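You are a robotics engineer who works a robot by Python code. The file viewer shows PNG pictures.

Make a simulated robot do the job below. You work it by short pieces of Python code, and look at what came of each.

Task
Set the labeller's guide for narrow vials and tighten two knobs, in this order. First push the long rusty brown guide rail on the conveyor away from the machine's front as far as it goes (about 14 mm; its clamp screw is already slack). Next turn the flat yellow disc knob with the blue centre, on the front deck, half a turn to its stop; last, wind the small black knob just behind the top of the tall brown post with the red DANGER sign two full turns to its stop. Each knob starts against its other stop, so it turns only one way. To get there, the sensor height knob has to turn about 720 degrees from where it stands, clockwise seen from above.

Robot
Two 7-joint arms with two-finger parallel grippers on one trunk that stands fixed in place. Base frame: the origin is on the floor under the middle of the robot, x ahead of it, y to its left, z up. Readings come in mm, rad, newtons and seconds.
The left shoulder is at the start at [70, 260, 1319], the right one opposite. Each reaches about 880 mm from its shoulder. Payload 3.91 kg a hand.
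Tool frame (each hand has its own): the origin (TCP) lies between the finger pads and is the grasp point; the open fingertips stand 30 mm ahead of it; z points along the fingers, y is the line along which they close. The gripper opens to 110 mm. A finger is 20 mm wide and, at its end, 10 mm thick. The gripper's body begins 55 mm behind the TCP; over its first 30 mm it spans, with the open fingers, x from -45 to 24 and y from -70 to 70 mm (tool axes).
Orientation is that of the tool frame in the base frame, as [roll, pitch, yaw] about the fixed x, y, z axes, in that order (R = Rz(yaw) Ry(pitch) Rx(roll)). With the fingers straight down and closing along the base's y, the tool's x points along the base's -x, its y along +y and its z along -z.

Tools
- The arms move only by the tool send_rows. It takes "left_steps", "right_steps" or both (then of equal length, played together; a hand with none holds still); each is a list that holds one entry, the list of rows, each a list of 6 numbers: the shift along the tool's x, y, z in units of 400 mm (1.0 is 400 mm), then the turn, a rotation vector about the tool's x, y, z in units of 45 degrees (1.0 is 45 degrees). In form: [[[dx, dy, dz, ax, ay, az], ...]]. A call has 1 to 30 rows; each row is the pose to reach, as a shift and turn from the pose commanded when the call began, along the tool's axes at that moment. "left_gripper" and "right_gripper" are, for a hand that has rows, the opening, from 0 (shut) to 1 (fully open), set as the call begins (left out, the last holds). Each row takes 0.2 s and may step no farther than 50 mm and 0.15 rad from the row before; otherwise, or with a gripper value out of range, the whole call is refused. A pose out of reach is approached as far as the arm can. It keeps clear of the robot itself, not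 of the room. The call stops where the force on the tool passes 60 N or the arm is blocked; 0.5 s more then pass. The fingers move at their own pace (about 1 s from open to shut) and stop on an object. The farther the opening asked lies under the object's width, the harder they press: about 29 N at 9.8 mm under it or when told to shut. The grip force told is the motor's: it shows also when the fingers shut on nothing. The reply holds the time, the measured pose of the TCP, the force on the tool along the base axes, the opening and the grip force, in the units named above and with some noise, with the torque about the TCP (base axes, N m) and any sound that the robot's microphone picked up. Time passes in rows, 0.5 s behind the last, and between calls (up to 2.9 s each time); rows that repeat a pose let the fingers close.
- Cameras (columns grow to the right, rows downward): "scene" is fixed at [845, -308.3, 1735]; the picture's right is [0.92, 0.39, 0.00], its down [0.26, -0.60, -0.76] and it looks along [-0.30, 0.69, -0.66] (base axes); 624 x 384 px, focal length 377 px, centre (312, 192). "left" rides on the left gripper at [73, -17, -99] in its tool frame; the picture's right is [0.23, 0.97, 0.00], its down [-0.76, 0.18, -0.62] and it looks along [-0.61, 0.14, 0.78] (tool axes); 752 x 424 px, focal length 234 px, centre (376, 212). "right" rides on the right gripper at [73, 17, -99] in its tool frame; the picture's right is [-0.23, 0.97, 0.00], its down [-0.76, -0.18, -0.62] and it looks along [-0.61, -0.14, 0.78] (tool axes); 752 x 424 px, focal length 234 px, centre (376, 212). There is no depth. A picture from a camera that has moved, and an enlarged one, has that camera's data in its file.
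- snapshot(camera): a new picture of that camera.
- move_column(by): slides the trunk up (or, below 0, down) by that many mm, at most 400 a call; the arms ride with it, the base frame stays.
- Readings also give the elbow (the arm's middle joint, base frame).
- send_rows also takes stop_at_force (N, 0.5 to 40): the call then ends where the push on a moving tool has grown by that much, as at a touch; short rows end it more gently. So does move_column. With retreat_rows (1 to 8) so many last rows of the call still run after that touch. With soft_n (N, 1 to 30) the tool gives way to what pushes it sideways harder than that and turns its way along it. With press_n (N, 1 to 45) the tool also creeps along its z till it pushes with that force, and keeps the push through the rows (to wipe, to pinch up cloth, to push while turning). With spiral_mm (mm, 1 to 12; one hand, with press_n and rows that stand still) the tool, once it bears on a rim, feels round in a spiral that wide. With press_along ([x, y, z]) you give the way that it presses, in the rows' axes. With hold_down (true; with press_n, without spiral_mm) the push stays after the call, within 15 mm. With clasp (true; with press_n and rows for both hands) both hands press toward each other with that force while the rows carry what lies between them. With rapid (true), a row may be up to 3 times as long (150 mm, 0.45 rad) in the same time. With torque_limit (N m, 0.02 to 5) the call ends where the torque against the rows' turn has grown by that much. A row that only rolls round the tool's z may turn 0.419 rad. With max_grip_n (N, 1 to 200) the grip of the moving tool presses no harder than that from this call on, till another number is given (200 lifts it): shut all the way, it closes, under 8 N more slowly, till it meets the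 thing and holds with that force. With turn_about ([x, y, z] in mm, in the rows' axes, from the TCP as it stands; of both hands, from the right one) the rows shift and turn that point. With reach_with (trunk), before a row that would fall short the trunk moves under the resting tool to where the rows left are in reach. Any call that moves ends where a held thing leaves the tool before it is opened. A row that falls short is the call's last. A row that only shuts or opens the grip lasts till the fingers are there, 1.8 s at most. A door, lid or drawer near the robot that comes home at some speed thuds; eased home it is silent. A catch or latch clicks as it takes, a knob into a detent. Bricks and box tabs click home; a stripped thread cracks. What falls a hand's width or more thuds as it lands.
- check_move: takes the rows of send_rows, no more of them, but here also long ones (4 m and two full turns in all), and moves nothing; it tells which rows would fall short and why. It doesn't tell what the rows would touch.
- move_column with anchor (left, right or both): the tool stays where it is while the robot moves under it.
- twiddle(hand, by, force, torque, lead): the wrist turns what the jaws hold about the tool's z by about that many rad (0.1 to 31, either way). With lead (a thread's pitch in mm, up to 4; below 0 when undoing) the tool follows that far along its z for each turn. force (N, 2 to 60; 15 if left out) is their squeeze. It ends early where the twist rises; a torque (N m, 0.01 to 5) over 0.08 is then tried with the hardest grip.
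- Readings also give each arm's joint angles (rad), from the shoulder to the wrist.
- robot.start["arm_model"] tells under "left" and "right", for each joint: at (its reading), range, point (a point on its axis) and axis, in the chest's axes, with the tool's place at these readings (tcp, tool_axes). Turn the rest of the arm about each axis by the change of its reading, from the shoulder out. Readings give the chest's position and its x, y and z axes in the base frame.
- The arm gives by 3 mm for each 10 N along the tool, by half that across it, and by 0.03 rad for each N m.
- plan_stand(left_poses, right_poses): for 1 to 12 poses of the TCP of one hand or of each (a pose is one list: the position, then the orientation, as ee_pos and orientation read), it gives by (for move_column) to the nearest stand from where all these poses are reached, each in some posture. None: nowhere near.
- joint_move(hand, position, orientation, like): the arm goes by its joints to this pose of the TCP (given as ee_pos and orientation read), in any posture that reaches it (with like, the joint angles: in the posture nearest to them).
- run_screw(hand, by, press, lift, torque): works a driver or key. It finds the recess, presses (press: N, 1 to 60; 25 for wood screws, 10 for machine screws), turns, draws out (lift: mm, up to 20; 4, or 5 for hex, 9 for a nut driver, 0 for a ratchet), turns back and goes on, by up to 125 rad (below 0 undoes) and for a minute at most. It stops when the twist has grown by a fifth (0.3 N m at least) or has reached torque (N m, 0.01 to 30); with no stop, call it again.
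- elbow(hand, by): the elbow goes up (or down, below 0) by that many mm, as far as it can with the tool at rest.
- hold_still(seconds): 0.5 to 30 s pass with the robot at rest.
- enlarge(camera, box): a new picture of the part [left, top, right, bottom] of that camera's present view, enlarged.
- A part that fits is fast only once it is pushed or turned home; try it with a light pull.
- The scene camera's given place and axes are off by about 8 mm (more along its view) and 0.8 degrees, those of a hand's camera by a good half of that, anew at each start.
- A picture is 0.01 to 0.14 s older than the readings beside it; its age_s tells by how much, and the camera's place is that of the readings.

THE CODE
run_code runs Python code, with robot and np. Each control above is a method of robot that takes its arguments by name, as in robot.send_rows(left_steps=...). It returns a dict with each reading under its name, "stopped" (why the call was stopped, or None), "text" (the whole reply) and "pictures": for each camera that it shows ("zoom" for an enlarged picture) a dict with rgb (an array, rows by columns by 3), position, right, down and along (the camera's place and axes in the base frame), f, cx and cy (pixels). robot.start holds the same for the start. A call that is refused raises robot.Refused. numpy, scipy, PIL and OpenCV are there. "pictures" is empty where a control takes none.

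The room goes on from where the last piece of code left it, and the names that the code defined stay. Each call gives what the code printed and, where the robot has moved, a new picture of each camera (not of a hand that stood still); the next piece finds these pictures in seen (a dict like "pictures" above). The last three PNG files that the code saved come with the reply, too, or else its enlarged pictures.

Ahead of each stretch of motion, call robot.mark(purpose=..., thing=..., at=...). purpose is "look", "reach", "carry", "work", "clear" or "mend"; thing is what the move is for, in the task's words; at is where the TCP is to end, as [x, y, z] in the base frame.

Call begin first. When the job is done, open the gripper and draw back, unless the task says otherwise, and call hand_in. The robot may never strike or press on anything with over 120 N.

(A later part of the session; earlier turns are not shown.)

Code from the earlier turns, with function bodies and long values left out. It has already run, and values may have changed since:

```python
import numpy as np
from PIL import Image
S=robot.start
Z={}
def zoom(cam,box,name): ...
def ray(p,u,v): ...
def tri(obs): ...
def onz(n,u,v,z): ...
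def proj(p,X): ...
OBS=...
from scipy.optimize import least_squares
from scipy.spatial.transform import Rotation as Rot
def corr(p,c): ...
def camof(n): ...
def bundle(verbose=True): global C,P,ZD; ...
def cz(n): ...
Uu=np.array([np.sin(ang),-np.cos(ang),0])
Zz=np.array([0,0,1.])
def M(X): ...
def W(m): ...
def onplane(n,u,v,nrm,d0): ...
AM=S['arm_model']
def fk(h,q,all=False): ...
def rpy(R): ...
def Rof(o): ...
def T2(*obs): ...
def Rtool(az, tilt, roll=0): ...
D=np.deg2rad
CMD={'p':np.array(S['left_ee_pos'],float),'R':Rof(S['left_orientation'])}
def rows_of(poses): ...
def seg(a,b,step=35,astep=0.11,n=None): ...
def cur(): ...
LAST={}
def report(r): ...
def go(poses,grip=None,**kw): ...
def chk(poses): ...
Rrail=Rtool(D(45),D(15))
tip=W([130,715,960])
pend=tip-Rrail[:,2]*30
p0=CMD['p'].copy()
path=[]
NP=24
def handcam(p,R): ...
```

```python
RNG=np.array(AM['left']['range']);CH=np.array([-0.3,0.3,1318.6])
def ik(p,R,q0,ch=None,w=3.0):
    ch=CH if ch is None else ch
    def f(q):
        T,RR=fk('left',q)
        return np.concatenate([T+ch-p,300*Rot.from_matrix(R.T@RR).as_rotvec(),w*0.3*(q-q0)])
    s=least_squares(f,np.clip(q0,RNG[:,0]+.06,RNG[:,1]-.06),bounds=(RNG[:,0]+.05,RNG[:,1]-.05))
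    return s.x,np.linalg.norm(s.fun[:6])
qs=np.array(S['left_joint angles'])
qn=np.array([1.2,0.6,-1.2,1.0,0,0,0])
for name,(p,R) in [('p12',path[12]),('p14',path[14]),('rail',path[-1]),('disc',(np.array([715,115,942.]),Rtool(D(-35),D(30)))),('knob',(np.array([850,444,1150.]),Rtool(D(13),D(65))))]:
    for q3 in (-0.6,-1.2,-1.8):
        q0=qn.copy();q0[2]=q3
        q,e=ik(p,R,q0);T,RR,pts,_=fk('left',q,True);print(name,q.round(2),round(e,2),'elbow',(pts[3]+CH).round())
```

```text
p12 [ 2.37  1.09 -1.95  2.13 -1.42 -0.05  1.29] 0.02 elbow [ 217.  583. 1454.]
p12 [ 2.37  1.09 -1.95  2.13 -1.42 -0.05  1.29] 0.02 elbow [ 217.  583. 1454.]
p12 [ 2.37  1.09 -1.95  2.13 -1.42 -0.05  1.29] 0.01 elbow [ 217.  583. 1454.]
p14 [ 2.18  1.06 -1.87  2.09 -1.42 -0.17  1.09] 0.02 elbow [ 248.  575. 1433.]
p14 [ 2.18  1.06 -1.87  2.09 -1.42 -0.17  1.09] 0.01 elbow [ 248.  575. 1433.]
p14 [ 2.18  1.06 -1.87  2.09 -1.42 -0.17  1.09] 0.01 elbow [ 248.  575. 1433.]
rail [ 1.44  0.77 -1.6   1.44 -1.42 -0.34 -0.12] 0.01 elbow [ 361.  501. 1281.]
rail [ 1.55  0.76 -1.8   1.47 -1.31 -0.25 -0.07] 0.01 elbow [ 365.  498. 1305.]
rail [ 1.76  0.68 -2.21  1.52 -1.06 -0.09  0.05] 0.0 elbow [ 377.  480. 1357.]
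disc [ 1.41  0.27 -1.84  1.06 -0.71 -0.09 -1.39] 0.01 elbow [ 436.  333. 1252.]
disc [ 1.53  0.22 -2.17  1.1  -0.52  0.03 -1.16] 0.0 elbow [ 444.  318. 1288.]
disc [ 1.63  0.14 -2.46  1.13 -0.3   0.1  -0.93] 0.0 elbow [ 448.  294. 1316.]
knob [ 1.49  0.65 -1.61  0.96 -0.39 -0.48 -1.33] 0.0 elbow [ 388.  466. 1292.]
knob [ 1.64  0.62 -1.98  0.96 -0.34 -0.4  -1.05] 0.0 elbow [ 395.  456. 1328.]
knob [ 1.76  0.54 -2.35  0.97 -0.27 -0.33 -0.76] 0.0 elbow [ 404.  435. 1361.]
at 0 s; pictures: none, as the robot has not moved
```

```python
for idx in (13,14,15):
    qa,e=ik(*path[idx],np.array([2.3,1.0,-2.1,2.1,-1.2,0,1.1]))
    print(idx,qa,e)
    for s in np.linspace(0,1,9):
        T,RR,pts,_=fk('left',qs+(qa-qs)*s,True);print('  ',(T+CH).round(),'M',M(T+CH).round(),'z',RR[:,2].round(2),'elbow',(pts[3]+CH).round())
```

```text
13 [ 2.407  1.049 -2.105  2.117 -1.311 -0.099  1.202] 0.0009001997929381247
   [ 335.  444. 1423.] M [ -78.  551. 1423.] z [ 0. -0. -1.] elbow [  81.  461. 1641.]
   [ 291.  531. 1390.] M [-170.  581. 1390.] z [ 0.16 -0.08 -0.98] elbow [   6.  524. 1584.]
   [ 272.  577. 1321.] M [-216.  601. 1321.] z [ 0.26 -0.18 -0.95] elbow [ -32.  576. 1504.]
   [ 291.  581. 1246.] M [-205.  616. 1246.] z [ 0.32 -0.28 -0.91] elbow [ -27.  613. 1421.]
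   [ 339.  550. 1189.] M [-150.  628. 1189.] z [ 0.33 -0.35 -0.88] elbow [  16.  634. 1358.]
   [ 397.  501. 1163.] M [ -74.  635. 1163.] z [ 0.33 -0.36 -0.87] elbow [  82.  640. 1329.]
   [ 451.  453. 1168.] M [  -2.  640. 1168.] z [ 0.36 -0.28 -0.89] elbow [ 152.  630. 1341.]
   [ 493.  423. 1197.] M [  50.  648. 1197.] z [ 0.43 -0.13 -0.89] elbow [ 204.  608. 1391.]
   [ 522.  421. 1250.] M [  72.  666. 1250.] z [ 0.55  0.09 -0.83] elbow [ 223.  575. 1465.]
14 [ 2.352  1.019 -2.129  2.097 -1.277 -0.146  1.107] 0.0005740724208407759
   [ 335.  444. 1423.] M [ -78.  551. 1423.] z [ 0. -0. -1.] elbow [  81.  461. 1641.]
   [ 293.  533. 1387.] M [-170.  584. 1387.] z [ 0.15 -0.08 -0.98] elbow [   8.  525. 1583.]
   [ 275.  580. 1316.] M [-215.  605. 1316.] z [ 0.26 -0.18 -0.95] elbow [ -29.  577. 1503.]
   [ 295.  583. 1237.] M [-204.  621. 1237.] z [ 0.31 -0.27 -0.91] elbow [ -22.  614. 1421.]
   [ 343.  551. 1178.] M [-147.  633. 1178.] z [ 0.32 -0.34 -0.88] elbow [  22.  635. 1357.]
   [ 403.  501. 1149.] M [ -69.  639. 1149.] z [ 0.32 -0.35 -0.88] elbow [  90.  639. 1328.]
   [ 457.  451. 1151.] M [   4.  643. 1151.] z [ 0.34 -0.27 -0.9 ] elbow [ 161.  628. 1339.]
   [ 501.  421. 1178.] M [  57.  652. 1178.] z [ 0.42 -0.11 -0.9 ] elbow [ 215.  604. 1388.]
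   [ 532.  419. 1230.] M [  80.  672. 1230.] z [ 0.54  0.1  -0.83] elbow [ 238.  569. 1462.]
15 [ 2.297  0.985 -2.154  2.068 -1.245 -0.183  1.01 ] 0.0006546080281625817
   [ 335.  444. 1423.] M [ -78.  551. 1423.] z [ 0. -0. -1.] elbow [  81.  461. 1641.]
   [ 295.  535. 1385.] M [-170.  586. 1385.] z [ 0.15 -0.08 -0.98] elbow [  10.  527. 1583.]
   [ 279.  582. 1310.] M [-215.  609. 1310.] z [ 0.25 -0.18 -0.95] elbow [ -24.  579. 1502.]
   [ 299.  585. 1229.] M [-202.  625. 1229.] z [ 0.3  -0.28 -0.91] elbow [ -16.  616. 1419.]
   [ 348.  552. 1166.] M [-144.  636. 1166.] z [ 0.31 -0.34 -0.89] elbow [  29.  636. 1355.]
   [ 408.  499. 1134.] M [ -65.  641. 1134.] z [ 0.3  -0.34 -0.89] elbow [  98.  639. 1325.]
   [ 463.  449. 1132.] M [  10.  645. 1132.] z [ 0.32 -0.26 -0.91] elbow [ 171.  626. 1336.]
   [ 508.  418. 1157.] M [  64.  655. 1157.] z [ 0.4  -0.1  -0.91] elbow [ 228.  599. 1385.]
   [ 542.  417. 1208.] M [  89.  678. 1208.] z [ 0.52  0.12 -0.84] elbow [ 254.  561. 1459.]
at 0 s; pictures: none, as the robot has not moved
```

```python
qa,e=ik(*path[14],np.array([2.3,1.0,-2.1,2.1,-1.2,0,1.1]))
robot.mark(purpose='reach',thing='long rusty brown guide rail',at=pend.tolist())
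r=robot.joint_move(hand='left',position=path[14][0].tolist(),orientation=rpy(path[14][1]),like=qa.tolist())
CMD['p'],CMD['R']=path[14][0].copy(),path[14][1].copy()
print(r['text']);report(r)
```

```text
time: 5.1
left_ee_pos: [531.5, 418.6, 1229.4]
left_orientation: [2.559, -0.049, 1.683]
left_contact_force: [-0.4, 0.1, -0.2]
left_ft_torque: [-0.05, 0.0, 0.03]
left_grip_width: 110.2
left_grip_force: 0.1
left_joint angles: [2.405, 1.004, -2.21, 2.103, -1.227, -0.14, 1.114]
left_elbow: [233.8, 567.7, 1471.7]
right_ee_pos: [384.9, 44.9, 1445.5]
right_orientation: [-3.14, -0.002, 3.139]
right_contact_force: [0.5, 0.6, -0.8]
right_ft_torque: [0.0, -0.02, 0.02]
right_grip_width: 109.9
right_grip_force: 0.0
right_joint angles: [2.854, -0.148, -2.128, 1.485, -0.728, 1.318, -2.841]
right_elbow: [190.9, -176.7, 1669.6]
trunk travel left (down, up): [-829.0, 111.0]
chest position: [-0.6, 0.5, 1318.2]
chest axes: [[1.0, 0.0, -0.0001], [0.0, 1.0, -0.0004], [0.0001, 0.0004, 1.0]]
t 5.1 stop None | tcp M [  79.8  671.8 1229.4] err [-0.6 -0.5 -0.3] aerr [-0.1 -0.2 -0. ] F [-0.4 -0.2 -0.2] T [-0.04 -0.04  0.03] grip 110.2 0.1
at 5 s; pictures: scene, left
```

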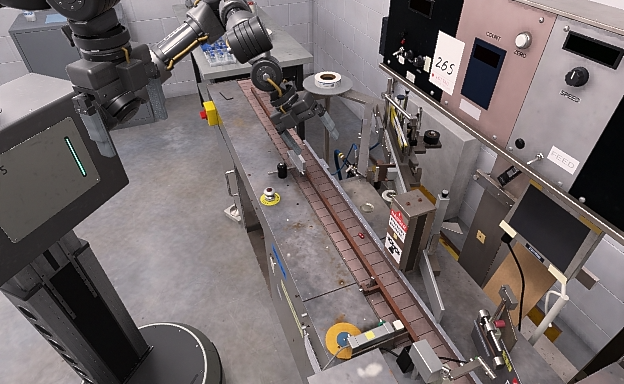

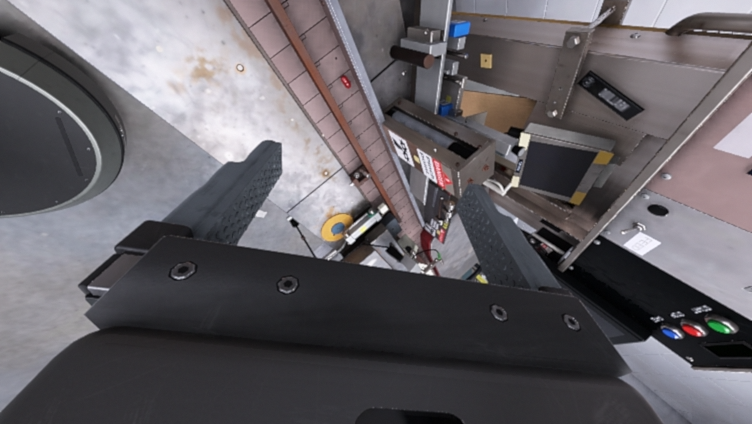

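```python
zoom('left',[430,125,555,195],'l6')
zoom('left',[290,160,450,250],'l7')
zoom('scene',[395,180,473,228],'s11');
Z['lA']=seen['left'];Z['sA']=seen['scene']
```

```text
l6 {'f': 1405.7, 'cx': -324.9, 'cy': 524.8} (424, 752, 3)
l7 {'f': 1098.2, 'cx': 404.2, 'cy': 244.9} (424, 752, 3)
s11 {'f': 3013.9, 'cx': -664.0, 'cy': 96.0} (384, 624, 3)
at 5 s; pictures: 132_zoom.png, 133_zoom.png, 134_zoom.png
```

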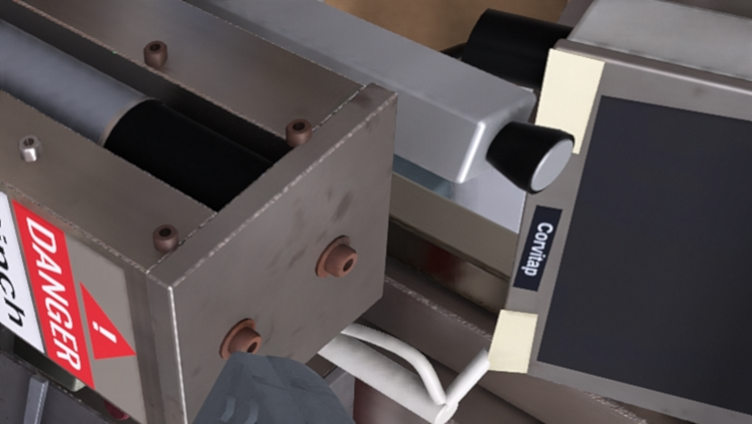

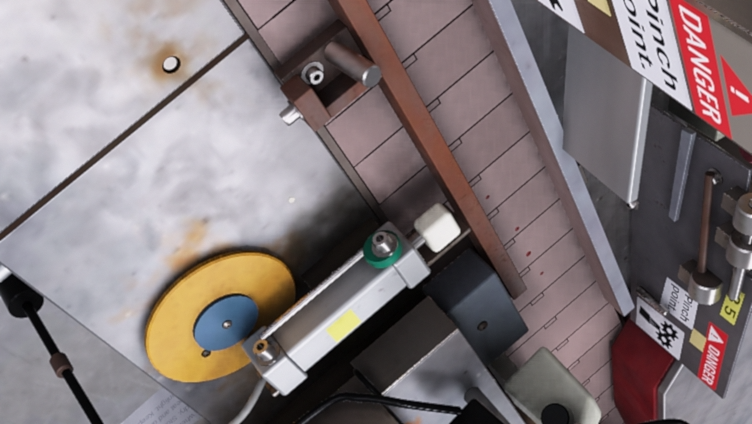

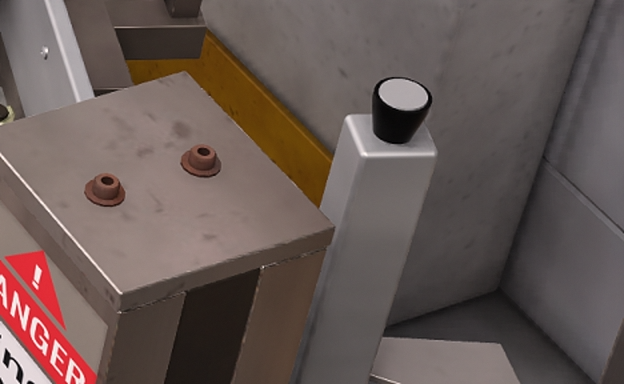

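```python
zoom('scene',[225,50,381,146],'s12')
zoom('scene',[30,50,210,160],'s13')
zoom('left',[200,20,400,132],'l8');
```

```text
s12 {'f': 1506.9, 'cx': 348.0, 'cy': 568.0} (384, 624, 3)
s13 {'f': 1306.0, 'cx': 977.6, 'cy': 493.6} (384, 624, 3)
l8 {'f': 878.5, 'cx': 661.8, 'cy': 723.4} (424, 752, 3)
at 5 s; pictures: 135_zoom.png, 136_zoom.png, 137_zoom.png
```

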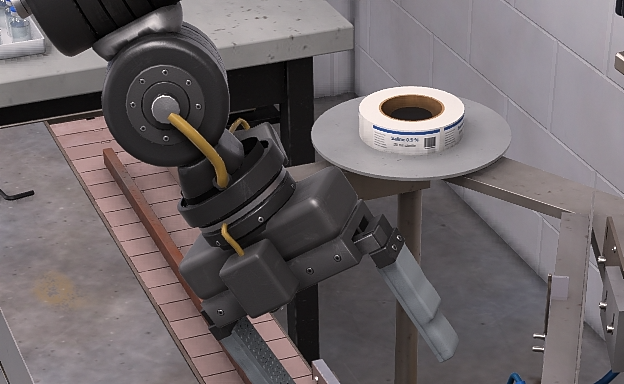

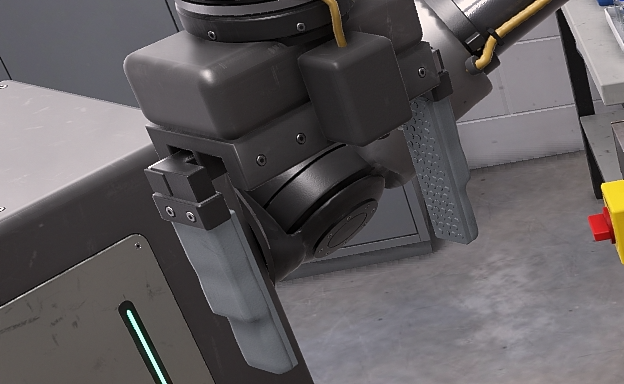

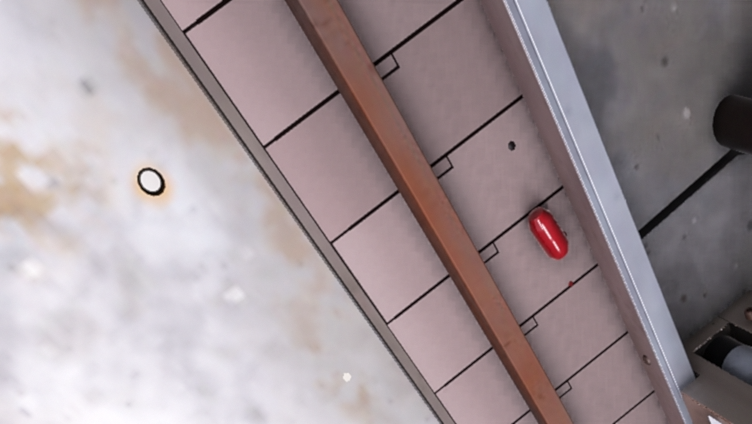

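```python
def add(k,*o): OBS.setdefault(k,[]).extend(o)
add('knobtop',('s11',403,94.5),('l6',551.5,165))
add('bolt1',('s11',106,181),('l6',254,345))
add('bolt2',('s11',203.5,152),('l6',348,264))
add('postBL',('s11',184,71),('l6',397,94))
add('postBR',('s11',335,226),('l6',382,297))
add('postFL',('s3',76,125),('l6',170,288))
add('hole5',('l8',151,181));add('pill',('l8',549,234));add('hole1',('l7',171,64));add('disc',('l7',227,325));add('discscrew',('l7',206,353));add('wspot',('l7',292,200))
add('rodtop',('l7',372,77));add('sticker',('l7',343,326));add('blackspot',('s6',461,203),('l8',511.5,145.5));add('wspot4',('s6',282,313),('l8',347,377))
add('fit1',('l7',260,346));add('fit2',('l7',383,240),('s1',429,119),('r2',558,383))
bundle(False);print(C,ZD)
for k in P: print(k,M(P[k]).round(1),[np.round(proj(cz(n),P[k])-[u,v],1).tolist() for n,u,v in OBS[k]])
print('seam top front',T2(('s4',437,307),('l4',136,318)))
print('col FL',T2(('s11',346,115),('l6',459,182)),'col BL',T2(('s11',415,114),('l6',484,121)))
```

```text
[[ -1.908   2.191 -16.644   0.005  -0.003   0.007]
 [  1.906   2.064   0.149  -0.005   0.007   0.006]
 [  0.143   1.401   1.238   0.002  -0.     -0.003]] 906.5051725015069
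disc [446.7 602.3 916.9] [[-0.3, 0.1], [0.1, 0.4], [-0.0, -0.2]]
discscrew [457.7 582.5 913.7] [[0.0, 0.2], [0.3, -0.2], [0.1, 0.2]]
wspot [413.9 672.6 906.6] [[0.8, 0.3], [-0.2, -0.4], [-0.2, -0.2], [-0.5, -0.6]]
hole1 [296.5 668.3 906.4] [[-0.2, -0.4], [0.2, 0.1], [0.5, 1.0], [-0.5, 0.7]]
rodtop [339.  734.9 949.6] [[-0.3, -0.1], [0.1, 1.0], [-0.4, -0.1], [-0.2, -0.3]]
brscrew [347.3 696.  927.1] [[1.6, -1.1], [-0.5, -0.8], [-0.8, -0.5]]
pill [170.2 791.6 912.7] [[-0.1, 0.0], [0.3, -0.1], [0.2, 0.2]]
estop [-100.2  591.4  945.6] [[-0.7, 0.2], [0.3, 0.5]]
blackpost [-203.1  670.4  957.6] [[-0.0, 0.0], [0.0, 0.0]]
hole2 [-144.4  669.2  906.5] [[-0.5, -0.1], [0.0, 0.5]]
hole3 [-365.9  670.9  906.5] [[0.4, -0.3], [-0.2, -0.3]]
hole4 [-40.  667.3 906.5] [[0.1, -0.2], [-0.2, -0.1]]
hole5 [ 73.3 668.8 906.5] [[-0.1, -0.2], [0.7, 0.5], [-0.3, 0.5]]
wspot2 [ 17.4 611.9 906.5] [[0.3, 0.6], [0.4, -0.3]]
wspot3 [224.  709.1 906.7] [[-0.3, 0.2], [0.2, 0.3]]
pusher [473.1 725.8 941.2] [[-0.5, 0.3], [-0.1, -0.6], [0.3, 2.7]]
sticker [474.1 650.  948.1] [[-0.2, 0.3], [0.3, -0.5], [0.5, 0.2]]
redspot [322.6 775.7 906.9] [[0.3, -0.2], [-0.2, -0.4]]
ring [ 63.9 868.6 906.7] [[-0.2, 0.2], [0.1, 0.3]]
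g_tl [ 265.4  809.8 1015.1] [[0.5, -0.4], [-0.3, -0.5]]
g_tr [ 334.9  809.5 1014.9] [[0.3, -0.2], [-0.2, -0.3]]
g_br [335.4 809.6 961.7] [[-0.1, 0.1], [0.1, 0.1]]
g_bl [265.  809.4 963.3] [[0.4, -0.3], [-0.2, -0.4]]
p_bl [ 265.4  809.7 1044.9] [[0.2, -0.2], [-0.1, -0.2]]
p_br [ 335.1  810.  1045.1] [[0.5, -0.4], [-0.3, -0.5]]
st1 [466.5 641.1 949.2] [[-0.7, 0.6], [0.9, 0.4]]
st2 [466.4 659.3 947.6] [[-0.5, 0.5], [0.7, 0.3]]
st3 [481.6 641.1 948.2] [[0.5, -0.5], [-0.7, -0.3]]
cap_fl [459.5 601.3 946.5] [[2.2, -1.8], [-4.5, -1.0]]
cap_fr [487.8 600.3 948.8] [[1.5, -1.3], [-2.5, -0.8]]
cap_br [487.1 617.3 947.4] [[0.9, -0.8], [-1.3, -0.5]]
cable0 [474.4 599.2 939.3] [[-0.3, 0.2], [0.3, 0.2]]
fit1 [451.8 609.8 939. ] [[-3.7, 1.3], [1.7, 0.6], [0.8, -0.3]]
plate_f [494.9 593.6 939.4] [[-0.9, 0.8], [1.3, 0.5]]
knobtop [ 310.4  923.5 1152.6] [[-0.2, 0.3], [0.3, -0.0]]
bolt1 [ 299.   829.2 1141.4] [[1.1, -1.2], [-1.5, 0.2]]
bolt2 [ 299.5  862.7 1141.4] [[0.0, -0.0], [-0.0, 0.0]]
postBL [ 260.5  883.2 1136. ] [[-0.1, 0.1], [0.1, -0.0]]
postBR [ 337.5  883.3 1136.4] [[-0.3, 0.3], [0.3, -0.0]]
postFL [ 260.1  809.8 1136.6] [[-1.5, 1.4], [2.1, -0.3]]
blackspot [134.8 795.5 906.4] [[0.2, -0.1], [-0.2, 0.1]]
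wspot4 [167.7 681.1 906.9] [[0.1, -0.0], [-0.1, 0.0]]
fit2 [447.4 695.9 940.3] [[-0.9, -0.3], [-1.3, 1.3], [2.2, 2.6]]
seam top front (array([-50.901, 744.077, 928.459]), [0.4, 0.4])
col FL (array([ 305.986,  906.097, 1143.244]), [3.4, 3.4]) col BL (array([ 308.299,  929.982, 1134.817]), [5.9, 5.9])
at 5 s; pictures: none, as the robot has not moved
```

```python
tip=W([130,718,918]);pend=tip-Rrail[:,2]*30
p0,R0=cur();rv=Rot.from_matrix(R0.T@Rrail).as_rotvec()
ps=[];n=13
for i in range(1,n+1):
    t=i/n;s=0.5*(1-np.cos(np.pi*t))*0.6+0.4*np.sin(np.pi/2*t)
    c1=np.array([pend[0],pend[1],1130.])
    p=(1-s)**2*p0+2*s*(1-s)*c1+s*s*pend
    ps.append((p,R0@Rot.from_rotvec(rv*min(1,i/10)).as_matrix()))
chk(ps)
robot.mark(purpose='reach',thing='long rusty brown guide rail',at=pend.tolist())
r=go(ps,grip=0);print(r['left_joint angles'])
```

```text
every row is in reach
t 8.2 stop None | tcp M [129.1 709.7 944.6] err [-0.9 -0.6 -2.4] aerr [-0.  -0.1 -0.1] F [0.4 0.  0.4] T [-0.02 -0.01  0.01] grip 0.0 14.1
[1.63, 0.686, -2.147, 1.45, -1.038, -0.155, -0.003]
at 8 s; pictures: scene, left
```

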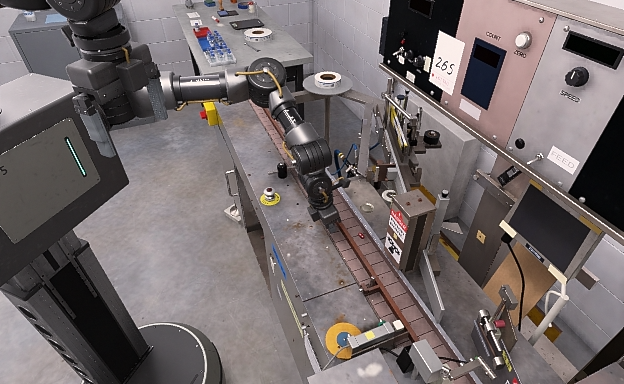

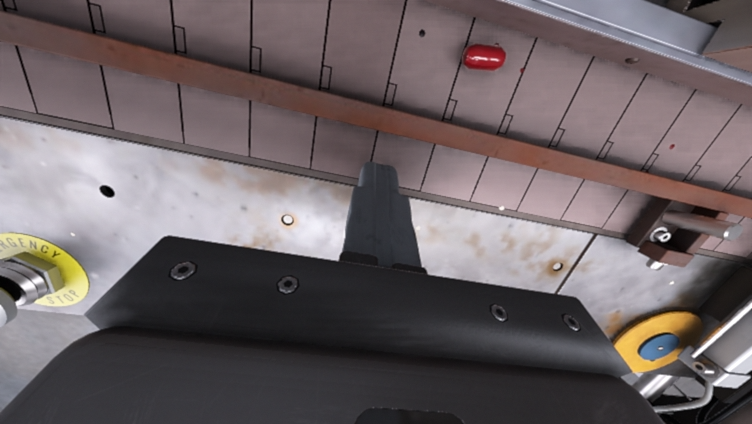

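```python
Z['lB']=seen['left']
zoom('left',[276,10,652,222],'l9')
zoom('left',[502,240,752,381],'l10')
zoom('scene',[290,195,394,259],'s14');
```

```text
l9 {'f': 467.3, 'cx': 200.0, 'cy': 404.0} (424, 752, 3)
l10 {'f': 702.6, 'cx': -378.7, 'cy': -84.2} (424, 752, 3)
s14 {'f': 2260.4, 'cx': 132.0, 'cy': -18.0} (384, 624, 3)
at 8 s; pictures: 141_zoom.png, 142_zoom.png, 143_zoom.png
```

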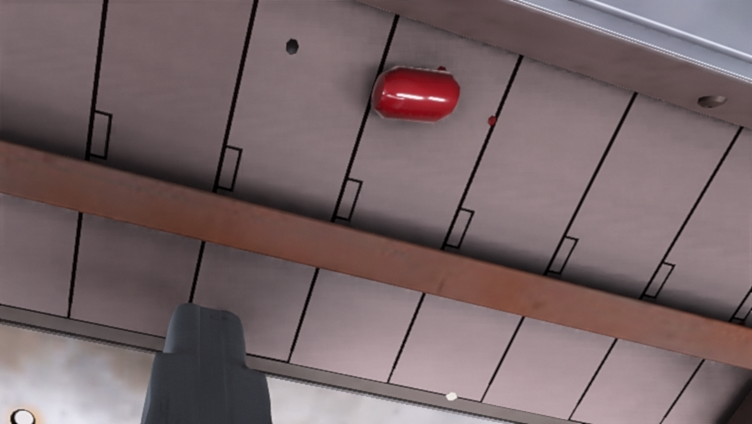

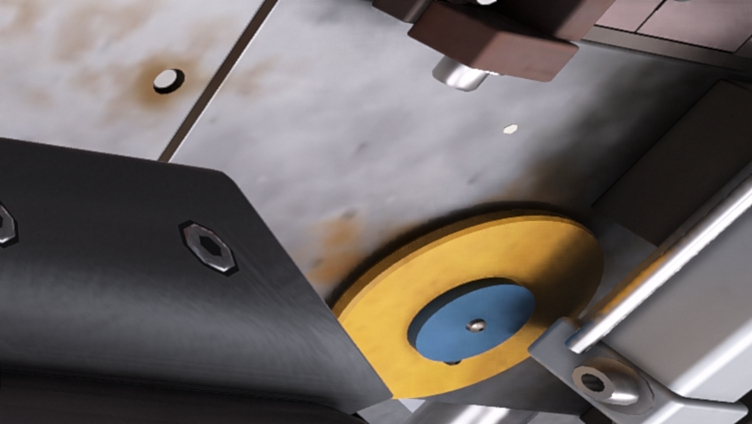

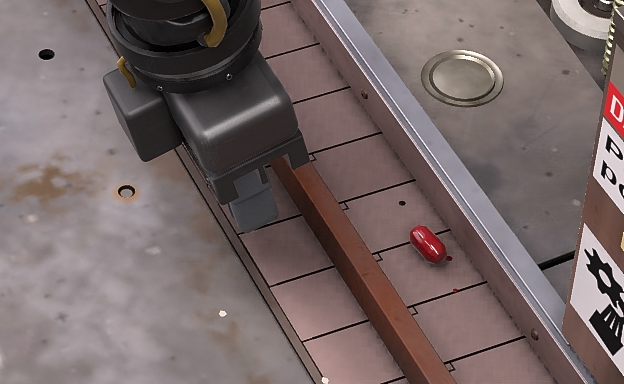

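```python
add('blackspot',('l9',292,46));add('wspot3',('l9',451,397));add('hole5',('lB',287.5,219.5));add('hole4',('lB',107,191));add('hole1',('l10',169,81));add('wspot',('l10',511,129));add('disc',('l10',476,326));add('redspot',('lB',672.5,146.5))
add('redspot2',('l9',492,121),('s14',455,291),('l8',571,284))
bundle(False);print(C,ZD)
for k in ['disc','discscrew','wspot','hole1','hole4','hole5','blackspot','redspot','redspot2','knobtop','postBL','fit1','cable0']: print(k,M(P[k]).round(1),[np.round(proj(cz(n),P[k])-[u,v],1).tolist() for n,u,v in OBS[k]])
zr=T2(('s4',437,307),('l4',136,318))[0][2];print(zr)
for u,v in [(80,212),(424,293),(705,360),(87,160),(443,250),(641,298)]: print(M(onplane('l9',u,v,Zz,zr)))
r=LAST['r'];p=np.array(r['left_ee_pos']);R=Rof(r['left_orientation'])
for t in ([10,-10,30],[10,0,30],[10,10,30],[-10,10,30]): print(t,proj(cz('l9'),p+R@t),proj(cz('s14'),p+R@t),M(p+R@t))
```

```text
[[ -1.623   6.863 -20.176   0.004  -0.002   0.008]
 [  1.249   1.518   1.863  -0.004   0.003   0.007]
 [ -0.849   0.269   5.751   0.003  -0.002  -0.002]] 899.4847664440128
disc [451.3 602.1 909.5] [[0.0, 0.4], [0.3, -0.0], [-0.1, -0.6], [0.0, 0.4]]
discscrew [462.2 582.  906.6] [[0.1, 0.2], [0.4, -0.3], [0.0, 0.3]]
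wspot [418.5 672.7 899.6] [[0.9, 0.1], [-0.2, -0.1], [-0.5, -0.2], [-0.3, -0.4], [-0.3, -0.3]]
hole1 [300.4 668.7 899.4] [[0.2, -0.5], [0.2, 0.2], [0.2, 1.4], [0.0, 0.4], [-0.6, 0.6]]
hole4 [-37.5 668.1 899.5] [[0.1, -0.1], [-0.3, -0.2], [-0.1, -0.2]]
hole5 [ 76.  669.4 899.4] [[-0.3, -0.4], [0.9, 0.2], [0.4, 0.5], [-0.4, 0.4]]
blackspot [138.  796.8 899. ] [[0.2, -0.1], [-0.2, 0.0], [0.1, 0.0]]
redspot [326.8 776.6 899.6] [[0.4, -0.2], [-0.1, -0.3], [-0.0, 0.1]]
redspot2 [201.4 793.8 898.9] [[0.3, -0.3], [-0.0, -0.0], [-0.7, 0.1]]
knobtop [ 315.   925.1 1147.2] [[-0.1, 0.2], [0.1, -0.0]]
postBL [ 264.8  884.7 1130.6] [[0.0, -0.0], [-0.0, 0.0]]
fit1 [456.4 609.5 932.1] [[-3.6, 1.3], [1.7, 0.5], [0.8, -0.2]]
cable0 [479.1 598.7 932.5] [[-0.3, 0.2], [0.4, 0.2]]
921.5285220512945
[ 91.151 743.833 921.529]
[189.023 743.936 921.529]
[287.436 743.797 921.529]
[ 91.36  756.109 921.529]
[189.409 756.096 921.529]
[254.411 756.627 921.529]
[10, -10, 30] [173.283 296.857] [263.196 190.025] [119.108 727.014 918.173]
[10, 0, 30] [207.189 304.177] [271.569 203.303] [129.108 727.029 918.179]
[10, 10, 30] [240.401 311.348] [280.047 216.747] [139.108 727.043 918.185]
[-10, 10, 30] [222.81 366.87] [244.467 234.837] [139.139 707.715 913.043]
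at 8 s; pictures: none, as the robot has not moved
```

```python
p0,R0=cur()
ps=[(p0+W([0,5,-4]),R0),(p0+W([0,10,-6.5]),R0)]+[(p0+W([0,d,-6.5]),R0) for d in (14,17,20,23,26,28.5,30.5,32,33.5,35,36.5,38)]
robot.mark(purpose='work',thing='long rusty brown guide rail',at=(p0+W([0,32,-6.5])).tolist())
r=go(ps,stop_at_force=22);print(r['text'][:600])
```

```text
t 11.4 stop None | tcp M [127.6 740.7 940.9] err [-2.4 -7.5  0.4] aerr [ 0.1 -1.1  0.1] F [ -1.1 -15.1  -3. ] T [-0.46 -0.04  0.06] grip 0.0 14.1
time: 11.4
left_ee_pos: [614.0, 433.5, 940.9]
left_orientation: [-3.139, -0.243, 0.784]
left_contact_force: [-11.5, -9.9, -3.0]
left_ft_torque: [-0.35, 0.3, 0.06]
left_grip_width: 0.0
left_grip_force: 14.1
left_joint angles: [1.602, 0.661, -2.154, 1.274, -1.004, -0.059, -0.131]
left_elbow: [384.7, 473.1, 1311.9]
right_ee_pos: [382.6, 41.7, 1446.3]
right_orientation: [3.141, 0.0, 3.139]
right_contact_force: [-0.3, -0.2, -0.5]
right_ft_torque: [0.02, 0.01, -0.01]
right_grip_width: 109.9
right_grip_force: 0.1
right_joint angles: [2.855, -0.148, -2.128, 1.484, -0.728, 1.319, -2.843]
right_elbow: [
at 11 s; pictures: scene, left
```

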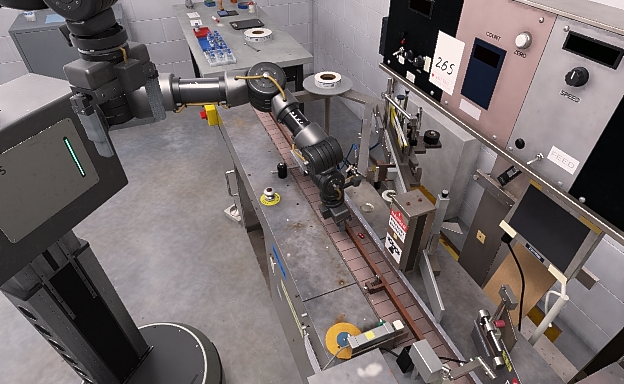

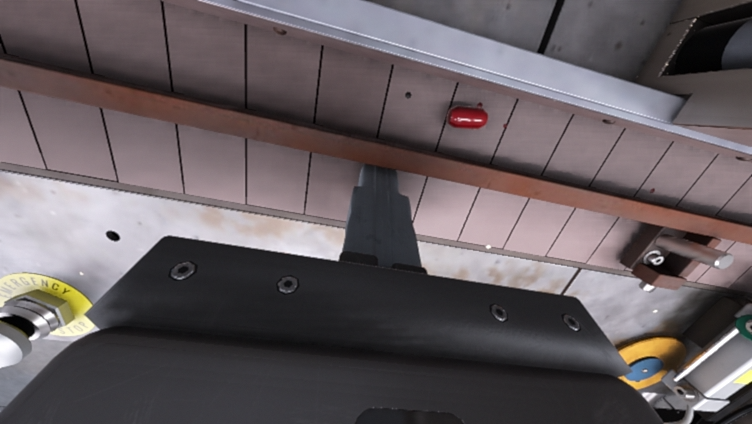

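```python
Z['lC']=seen['left']
a=zoom('scene',[330,250,434,314],'s2b');b=zoom('scene',[245,140,349,204],'s4b');c=zoom('scene',[215,65,371,161],'s5b')
for u,v in [(109,109),(308,153),(576,207)]: print(M(onplane('lC',u,v,Zz,zr)))
Image.fromarray(np.vstack([np.hstack([Z['s2']['rgb'],a['rgb']]),np.hstack([Z['s4']['rgb'],b['rgb']]),np.hstack([Z['s5']['rgb'],c['rgb']])])).save('cmp.png')
from scipy.ndimage import map_coordinates
def sample(n,Xs):
    p=cz(n);q=Xs-p['position'];w=q@p['along'];u=p['cx']+p['f']*(q@p['right'])/w;v=p['cy']+p['f']*(q@p['down'])/w
    return np.stack([map_coordinates(p['rgb'][...,k].astype(float),[v,u],order=1) for k in range(3)],-1)
def railprof(n):
    ns=np.arange(725,790,0.25);Xs=np.array([[W([u,x,zr]) for x in ns] for u in np.arange(245,300,2.)])
    im=sample(n,Xs).mean(0);g=np.gradient(im[:,2]);return ns[np.argmax(g)],ns[np.argmin(g)]
print(railprof('s2'),railprof('s2b'))
```

```text
s2b {'f': 2260.4, 'cx': -108.0, 'cy': -348.0} (384, 624, 3)
s4b {'f': 2260.4, 'cx': 402.0, 'cy': 312.0} (384, 624, 3)
s5b {'f': 1506.9, 'cx': 388.0, 'cy': 508.0} (384, 624, 3)
[ -3.243 758.93  921.529]
[ 89.13  757.78  921.529]
[252.324 758.952 921.529]
(np.float64(744.5), np.float64(736.0)) (np.float64(758.5), np.float64(749.75))
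at 11 s; pictures: cmp.png
```

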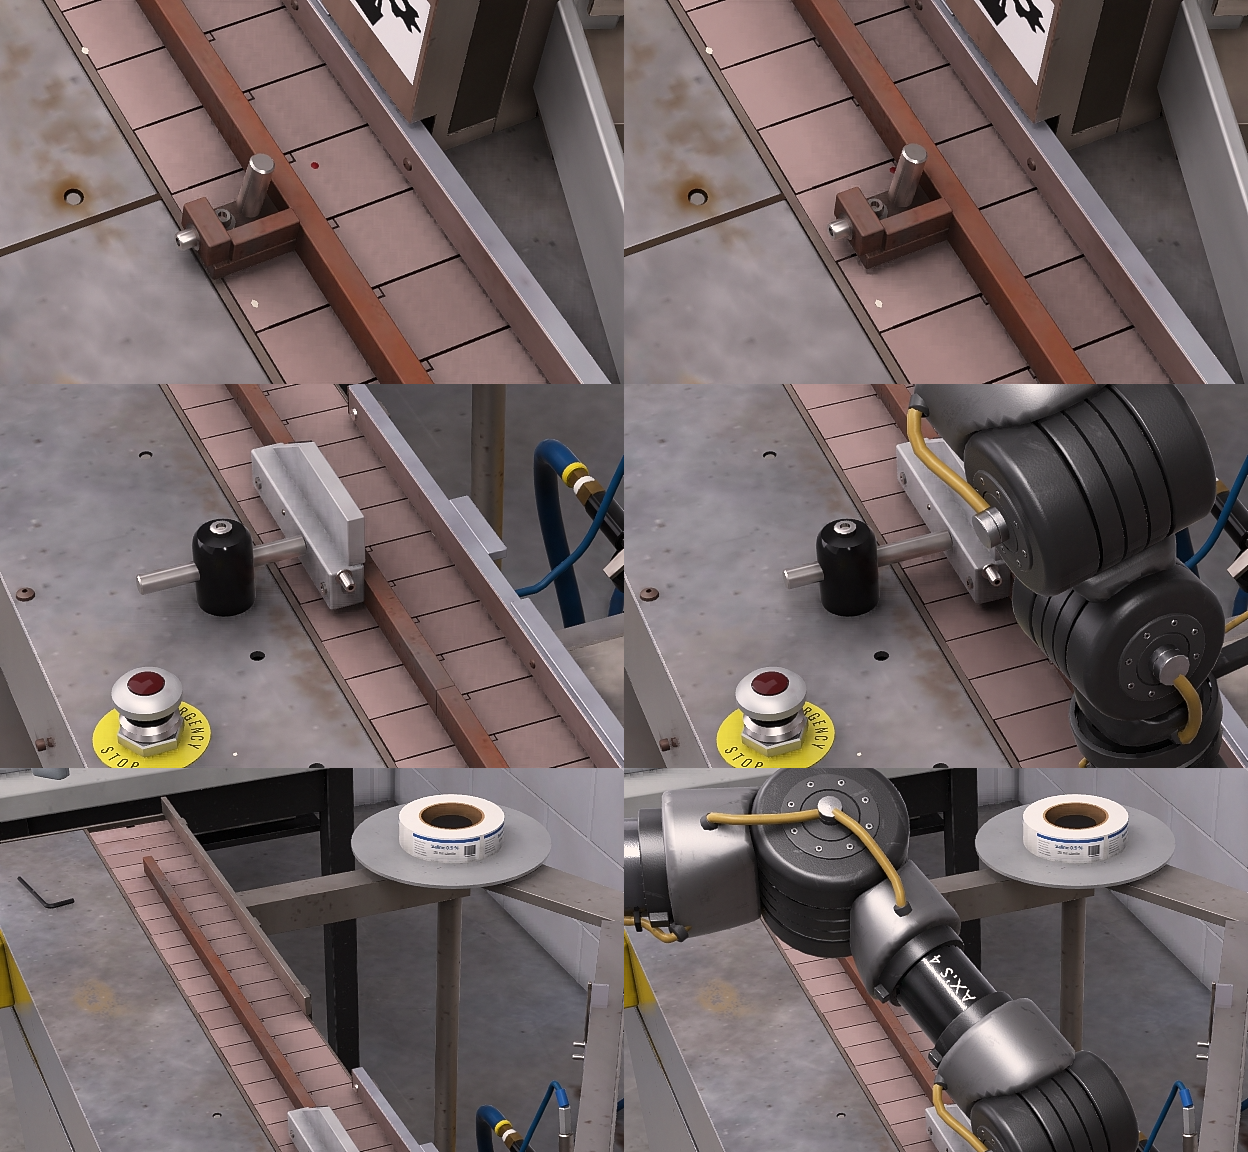

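```python
for k in ['cap_fl','cap_fr','fit1','fit2','cable0','plate_f','discscrew','disc']: print(k,M(P[k]).round(1))
print('cap bottom',T2(('r2',278,250),('l10',529,351)),T2(('l7',243,345),('r2',278,250)))
# cable course: intersect scene rays with plane u=479 and check in right view
for u,v in [(200,287),(170,312),(140,346),(113,380)]:
    X=onplane('s1',u,v,Uu,479);print(M(X),proj(cz('r2'),X))
DC=M(P['disc'])
def rimfit(pts):
    def f(x): return [np.linalg.norm(M(onplane(n,u,v,Zz,x[2]))[:2]-x[:2])-x[3] for n,u,v in pts]
    s=least_squares(f,[DC[0],DC[1],906,40]);return s.x,s.fun
print(rimfit([('s1',93,235),('s1',195,135),('s1',120,170),('s1',280,165),('r2',161,215),('r2',457,185),('r2',320,71),('l10',604,262),('l10',520,216),('l10',400,262),('l10',480,379),('l7',147,340),('l7',185,382)]))
Rdisc=Rot.from_rotvec(Uu*D(14)).as_matrix()@Rtool(D(-45),D(40))
print([M(Rdisc[:,i]) for i in range(3)])
CP=np.array([-9,9,30.])
for c in ([-10,10,30],[-10,-10,30],[10,10,30],[10,-10,30],[10,15,5],[10,-15,5]): print(c,M(Rdisc@(np.array(c)-CP)))
def dpose(th,z,r=36.5): return (W([DC[0]+r*np.cos(D(th)),DC[1]+r*np.sin(D(th)),z])-Rdisc@CP,Rdisc)
p0,R0=cur();rv=Rot.from_matrix(R0.T@Rdisc).as_rotvec()
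pe=dpose(290,906)[0]+W([-20,0,20])
ps=[];n=16
for i in range(1,n+1):
    t=i/n;s=0.5*(1-np.cos(np.pi*t))*0.8+0.2*t
    c1=p0+W([0,-110,35]);c2=pe+W([-110,0,60])
    p=(1-s)**3*p0+3*s*(1-s)**2*c1+3*s*s*(1-s)*c2+s**3*pe
    ps.append((p,R0@Rot.from_rotvec(rv*np.clip((i-1)/14,0,1)).as_matrix()))
for p,R in ps: print(M(p+R[:,2]*30).round())
chk(ps+[dpose(t,906) for t in range(290,99,-20)])
```

```text
cap_fl [464.2 600.9 939.7]
cap_fr [492.6 599.9 942.1]
fit1 [456.4 609.5 932.1]
fit2 [452.2 696.1 933.3]
cable0 [479.1 598.7 932.5]
plate_f [499.7 593.  932.7]
discscrew [462.2 582.  906.6]
disc [451.3 602.1 909.5]
cap bottom (array([466.167, 600.253, 915.362]), [0.0, 0.0]) (array([466.381, 600.495, 915.375]), [0.3, 0.3])
[479.    583.976 932.867] [216.725 289.482]
[479.    572.128 922.736] [181.153 253.379]
[479.    560.425 905.187] [143.949 204.552]
[479.    549.764 886.244] [110.053 156.105]
(array([451.519, 602.325, 905.073,  44.925]), array([ 0.032,  0.459,  0.03 , -0.493, -0.054, -0.002, -0.109, -0.082,
        0.475, -0.263, -0.094, -0.198,  0.299]))
[array([ 0.766, -0.156,  0.624]), array([ 0.   , -0.97 , -0.242]), array([ 0.643,  0.185, -0.743])]
[-10, 10, 30] [-0.766 -0.815 -0.866]
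[-10, -10, 30] [-0.766 18.591  3.973]
[10, 10, 30] [14.555 -3.925 11.608]
[10, -10, 30] [14.555 15.481 16.447]
[10, 15, 5] [ -1.515 -13.409  28.981]
[10, -15, 5] [-1.515 15.699 36.239]
[130. 749. 914.]
[133. 739. 918.]
[139. 725. 923.]
[149. 707. 930.]
[165. 687. 938.]
[188. 667. 946.]
[216. 647. 953.]
[250. 629. 958.]
[286. 613. 961.]
[322. 600. 962.]
[356. 591. 959.]
[387. 584. 955.]
[412. 580. 949.]
[431. 577. 942.]
[444. 575. 937.]
[451. 575. 934.]
every row is in reach
at 11 s; pictures: scene
```

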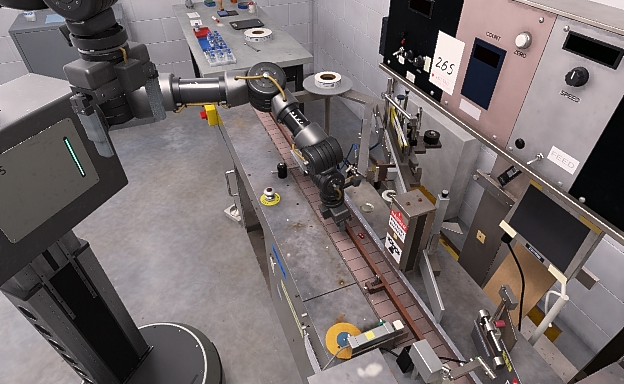

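```python
poly=np.array([(255,310),(200,303),(150,287),(100,270),(50,254),(0,237)],float)
for u,v in [(200,287),(170,312),(140,346)]:
    best=min((abs(np.interp(proj(cz('r2'),onplane('s1',u,v,Zz,z))[0],poly[::-1,0],poly[::-1,1])-proj(cz('r2'),onplane('s1',u,v,Zz,z))[1]),z) for z in np.arange(900,950,.5))
    print(M(onplane('s1',u,v,Zz,best[1])))
robot.mark(purpose='reach',thing='flat yellow disc knob with the blue centre',at=pe.tolist())
r=go(ps);print(r['left_joint angles'])
```

```text
[481.463 582.493 938.5  ]
[485.375 568.501 937.5  ]
[490.758 554.124 933.   ]
t 15.1 stop None | tcp M [432.4 570.8 954.7] err [ 1.   1.3 -1.4] aerr [ 0.2 -0.2  0.1] F [-0.1  0.6 -0.1] T [ 0.   -0.03  0.  ] grip 0.0 14.2
[1.529, 0.29, -2.155, 1.314, -0.353, -0.283, -1.438]
at 15 s; pictures: scene, left
```

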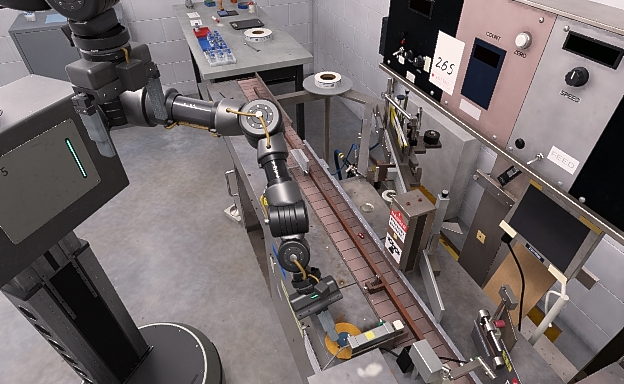

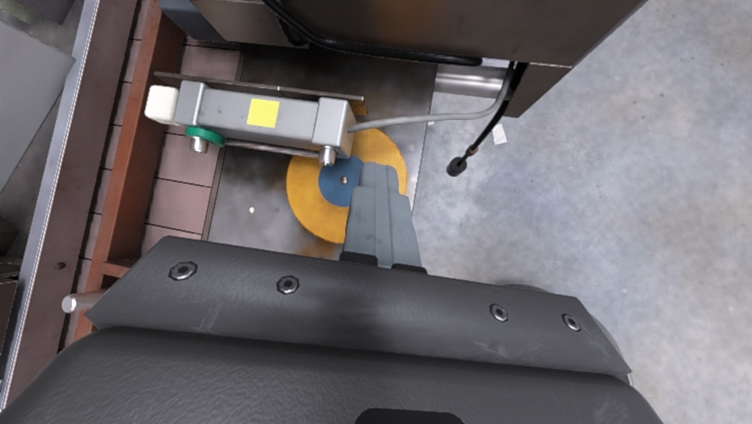

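```python
Z['lD']=seen['left']
zoom('left',[230,100,480,241],'l11')
zoom('scene',[300,305,404,369],'s15')
r=LAST['r'];p=np.array(r['left_ee_pos']);R=Rof(r['left_orientation'])
for t in ([10,-10,30],[10,10,30],[-10,10,30]): print(t,proj(cz('l11'),p+R@t),proj(cz('s15'),p+R@t),M(p+R@t))
print(proj(cz('l11'),P['disc']),proj(cz('l11'),P['wspot']))
```

```text
l11 {'f': 702.6, 'cx': 439.1, 'cy': 336.8} (424, 752, 3)
s15 {'f': 2260.4, 'cx': 72.0, 'cy': -678.0} (384, 624, 3)
[10, -10, 30] [409.996 186.523] [239.644 198.725] [459.287 584.636 941.034]
[10, 10, 30] [511.41  208.227] [192.157 224.118] [459.295 565.248 936.123]
[-10, 10, 30] [483.832 291.476] [182.067 201.806] [443.936 568.387 923.704]
[350.555 245.015] [ 72.544 333.456]
at 15 s; pictures: 153_zoom.png, 154_zoom.png
```

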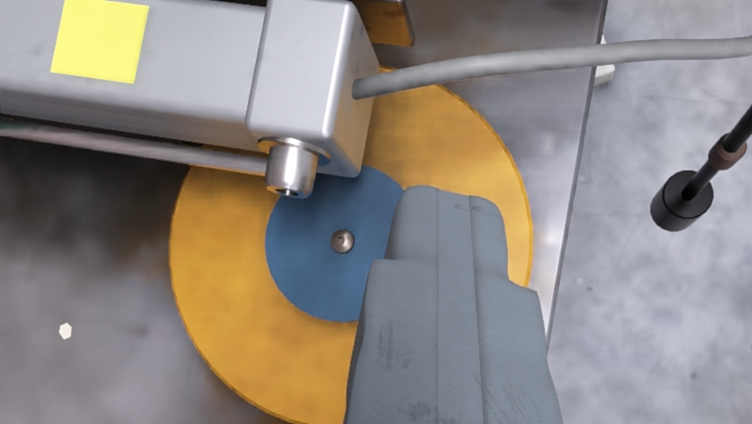

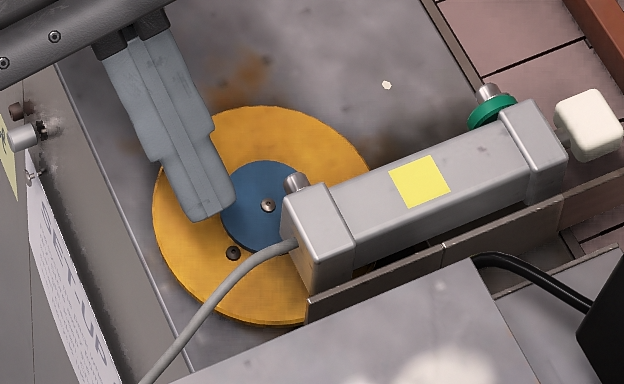

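```python
DC[:2]=[451.7,602.8]
robot.mark(purpose='reach',thing='flat yellow disc knob with the blue centre',at=dpose(292,905.5)[0].tolist())
ps=seg(cur(),dpose(292,910),n=3)+[dpose(292,z) for z in (908,906.5,905,903.5,902)]
r=go(ps,stop_at_force=4)
def cpt(r=None):
    r=r or LAST['r'];c=M(np.array(r['left_ee_pos'])+Rof(r['left_orientation'])@CP);d=c[:2]-DC[:2]
    return np.rad2deg(np.arctan2(d[1],d[0]))%360,np.linalg.norm(d),c[2]
print(cpt())
zc=cpt()[2]
robot.mark(purpose='work',thing='flat yellow disc knob with the blue centre',at=dpose(108,zc)[0].tolist())
r=go([dpose(t,zc-1) for t in (292,288,280,272,264,256,248,240,232)],press_n=10,press_along=(CMD['R'].T@[0,0,-1]).tolist())
print(cpt());print(r['text'][-300:])
zoom('left',[230,100,480,241],'l12')
zoom('scene',[300,305,404,369],'s16');
```

```text
t 17.8 stop stopped in row 8 (left hand): the force on the tool changed by as much as was asked; the commanded pose now lies on the row's line, as far along as the tool got | tcp M [454.2 570.5 936.5] err [0. 0. 0.] aerr [0. 0. 0.] F [0.5 0.1 1.5] T [-0.01 -0.03  0.01] grip 0.0 14.2
(np.float64(293.80965578185015), np.float64(37.20604736283617), np.float64(906.4437436695243))
t 20.0 stop None | tcp M [417.7 574.  936.3] err [0. 0. 0.] aerr [0. 0. 0.] F [ 2.1 -1.   8.4] T [-0.03 -0.16 -0.04] grip 0.0 14.5
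(np.float64(235.1950903560592), np.float64(37.251390608471496), np.float64(906.3600262647914))
.862, -0.15, -2.142, 1.48, -0.7, 1.33, -2.829]
right_elbow: [189.5, -177.5, 1666.5]
left joints allow a turn about the tool's z of: [1.745, -6.283]
trunk travel left (down, up): [-825.0, 115.0]
chest position: [-0.6, 0.3, 1314.8]
chest axes: [[1.0, 0.0, 0.0007], [0.0, 1.0, 0.0], [-0.0007, 0.0, 1.0]]
l12 {'f': 702.6, 'cx': 439.1, 'cy': 336.8} (424, 752, 3)
s16 {'f': 2260.4, 'cx': 72.0, 'cy': -678.0} (384, 624, 3)
at 20 s; pictures: scene, left, 157_zoom.png, 158_zoom.png
```

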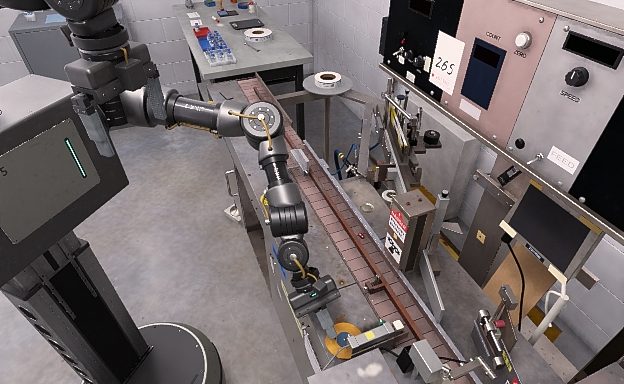

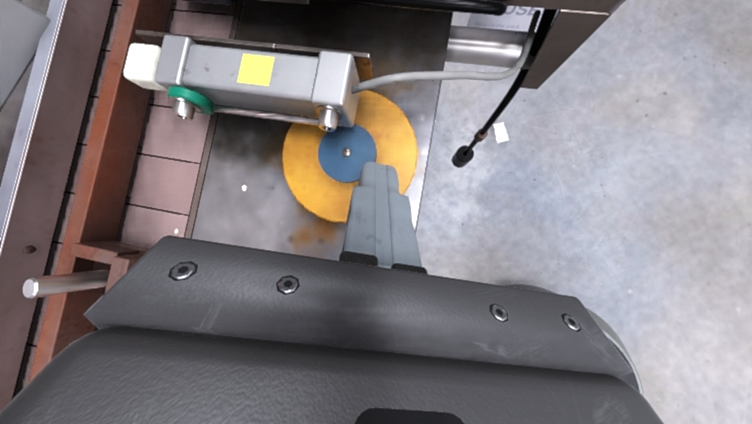

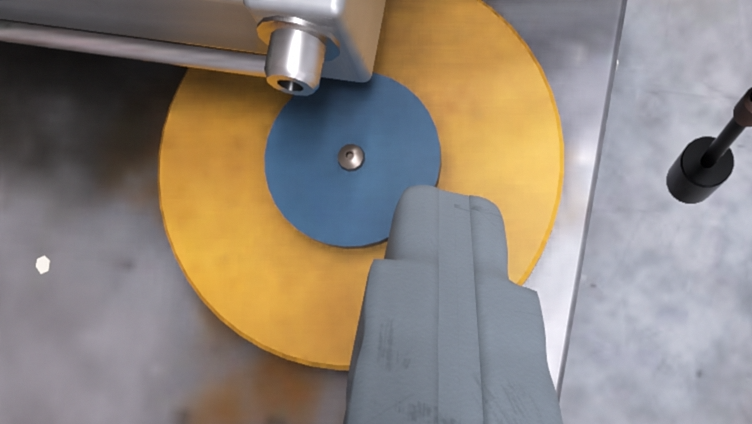

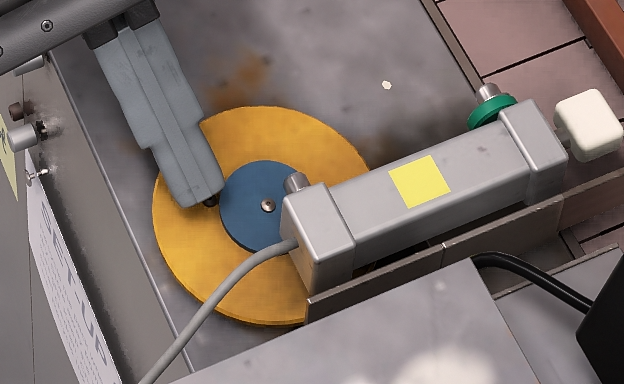

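```python
def dang(n,u,v):
    d=M(onplane(n,u,v,Zz,906.6))[:2]-[451.5,602.3];return np.rad2deg(np.arctan2(d[1],d[0]))%360,np.linalg.norm(d)
print(dang('s15',233,253),dang('s16',210,200))
zc=cpt()[2]
r=go([dpose(t,zc-2.5) for t in list(range(230,109,-8))+[105,102,100]],press_n=10,press_along=(CMD['R'].T@[0,0,-1]).tolist())
print(cpt());print([l for l in r['text'].split('\n') if 'sound' in l or 'click' in l])
zoom('left',[310,120,560,261],'l13')
zoom('scene',[300,305,404,369],'s17');
```

```text
(np.float64(297.68767563490826), np.float64(22.898161372720242)) (np.float64(237.81732866229814), np.float64(22.91906810565315))
t 24.3 stop None | tcp M [430.  639.3 936.5] err [0. 0. 0.] aerr [0. 0. 0.] F [-4.5 -4.9  7.9] T [-0.2   0.06 -0.07] grip 0.0 14.4
(np.float64(105.72952378334132), np.float64(35.771585245233695), np.float64(906.2761118744733))
[]
l13 {'f': 702.6, 'cx': 198.6, 'cy': 276.7} (424, 752, 3)
s17 {'f': 2260.4, 'cx': 72.0, 'cy': -678.0} (384, 624, 3)
at 24 s; pictures: scene, left, 161_zoom.png, 162_zoom.png
```

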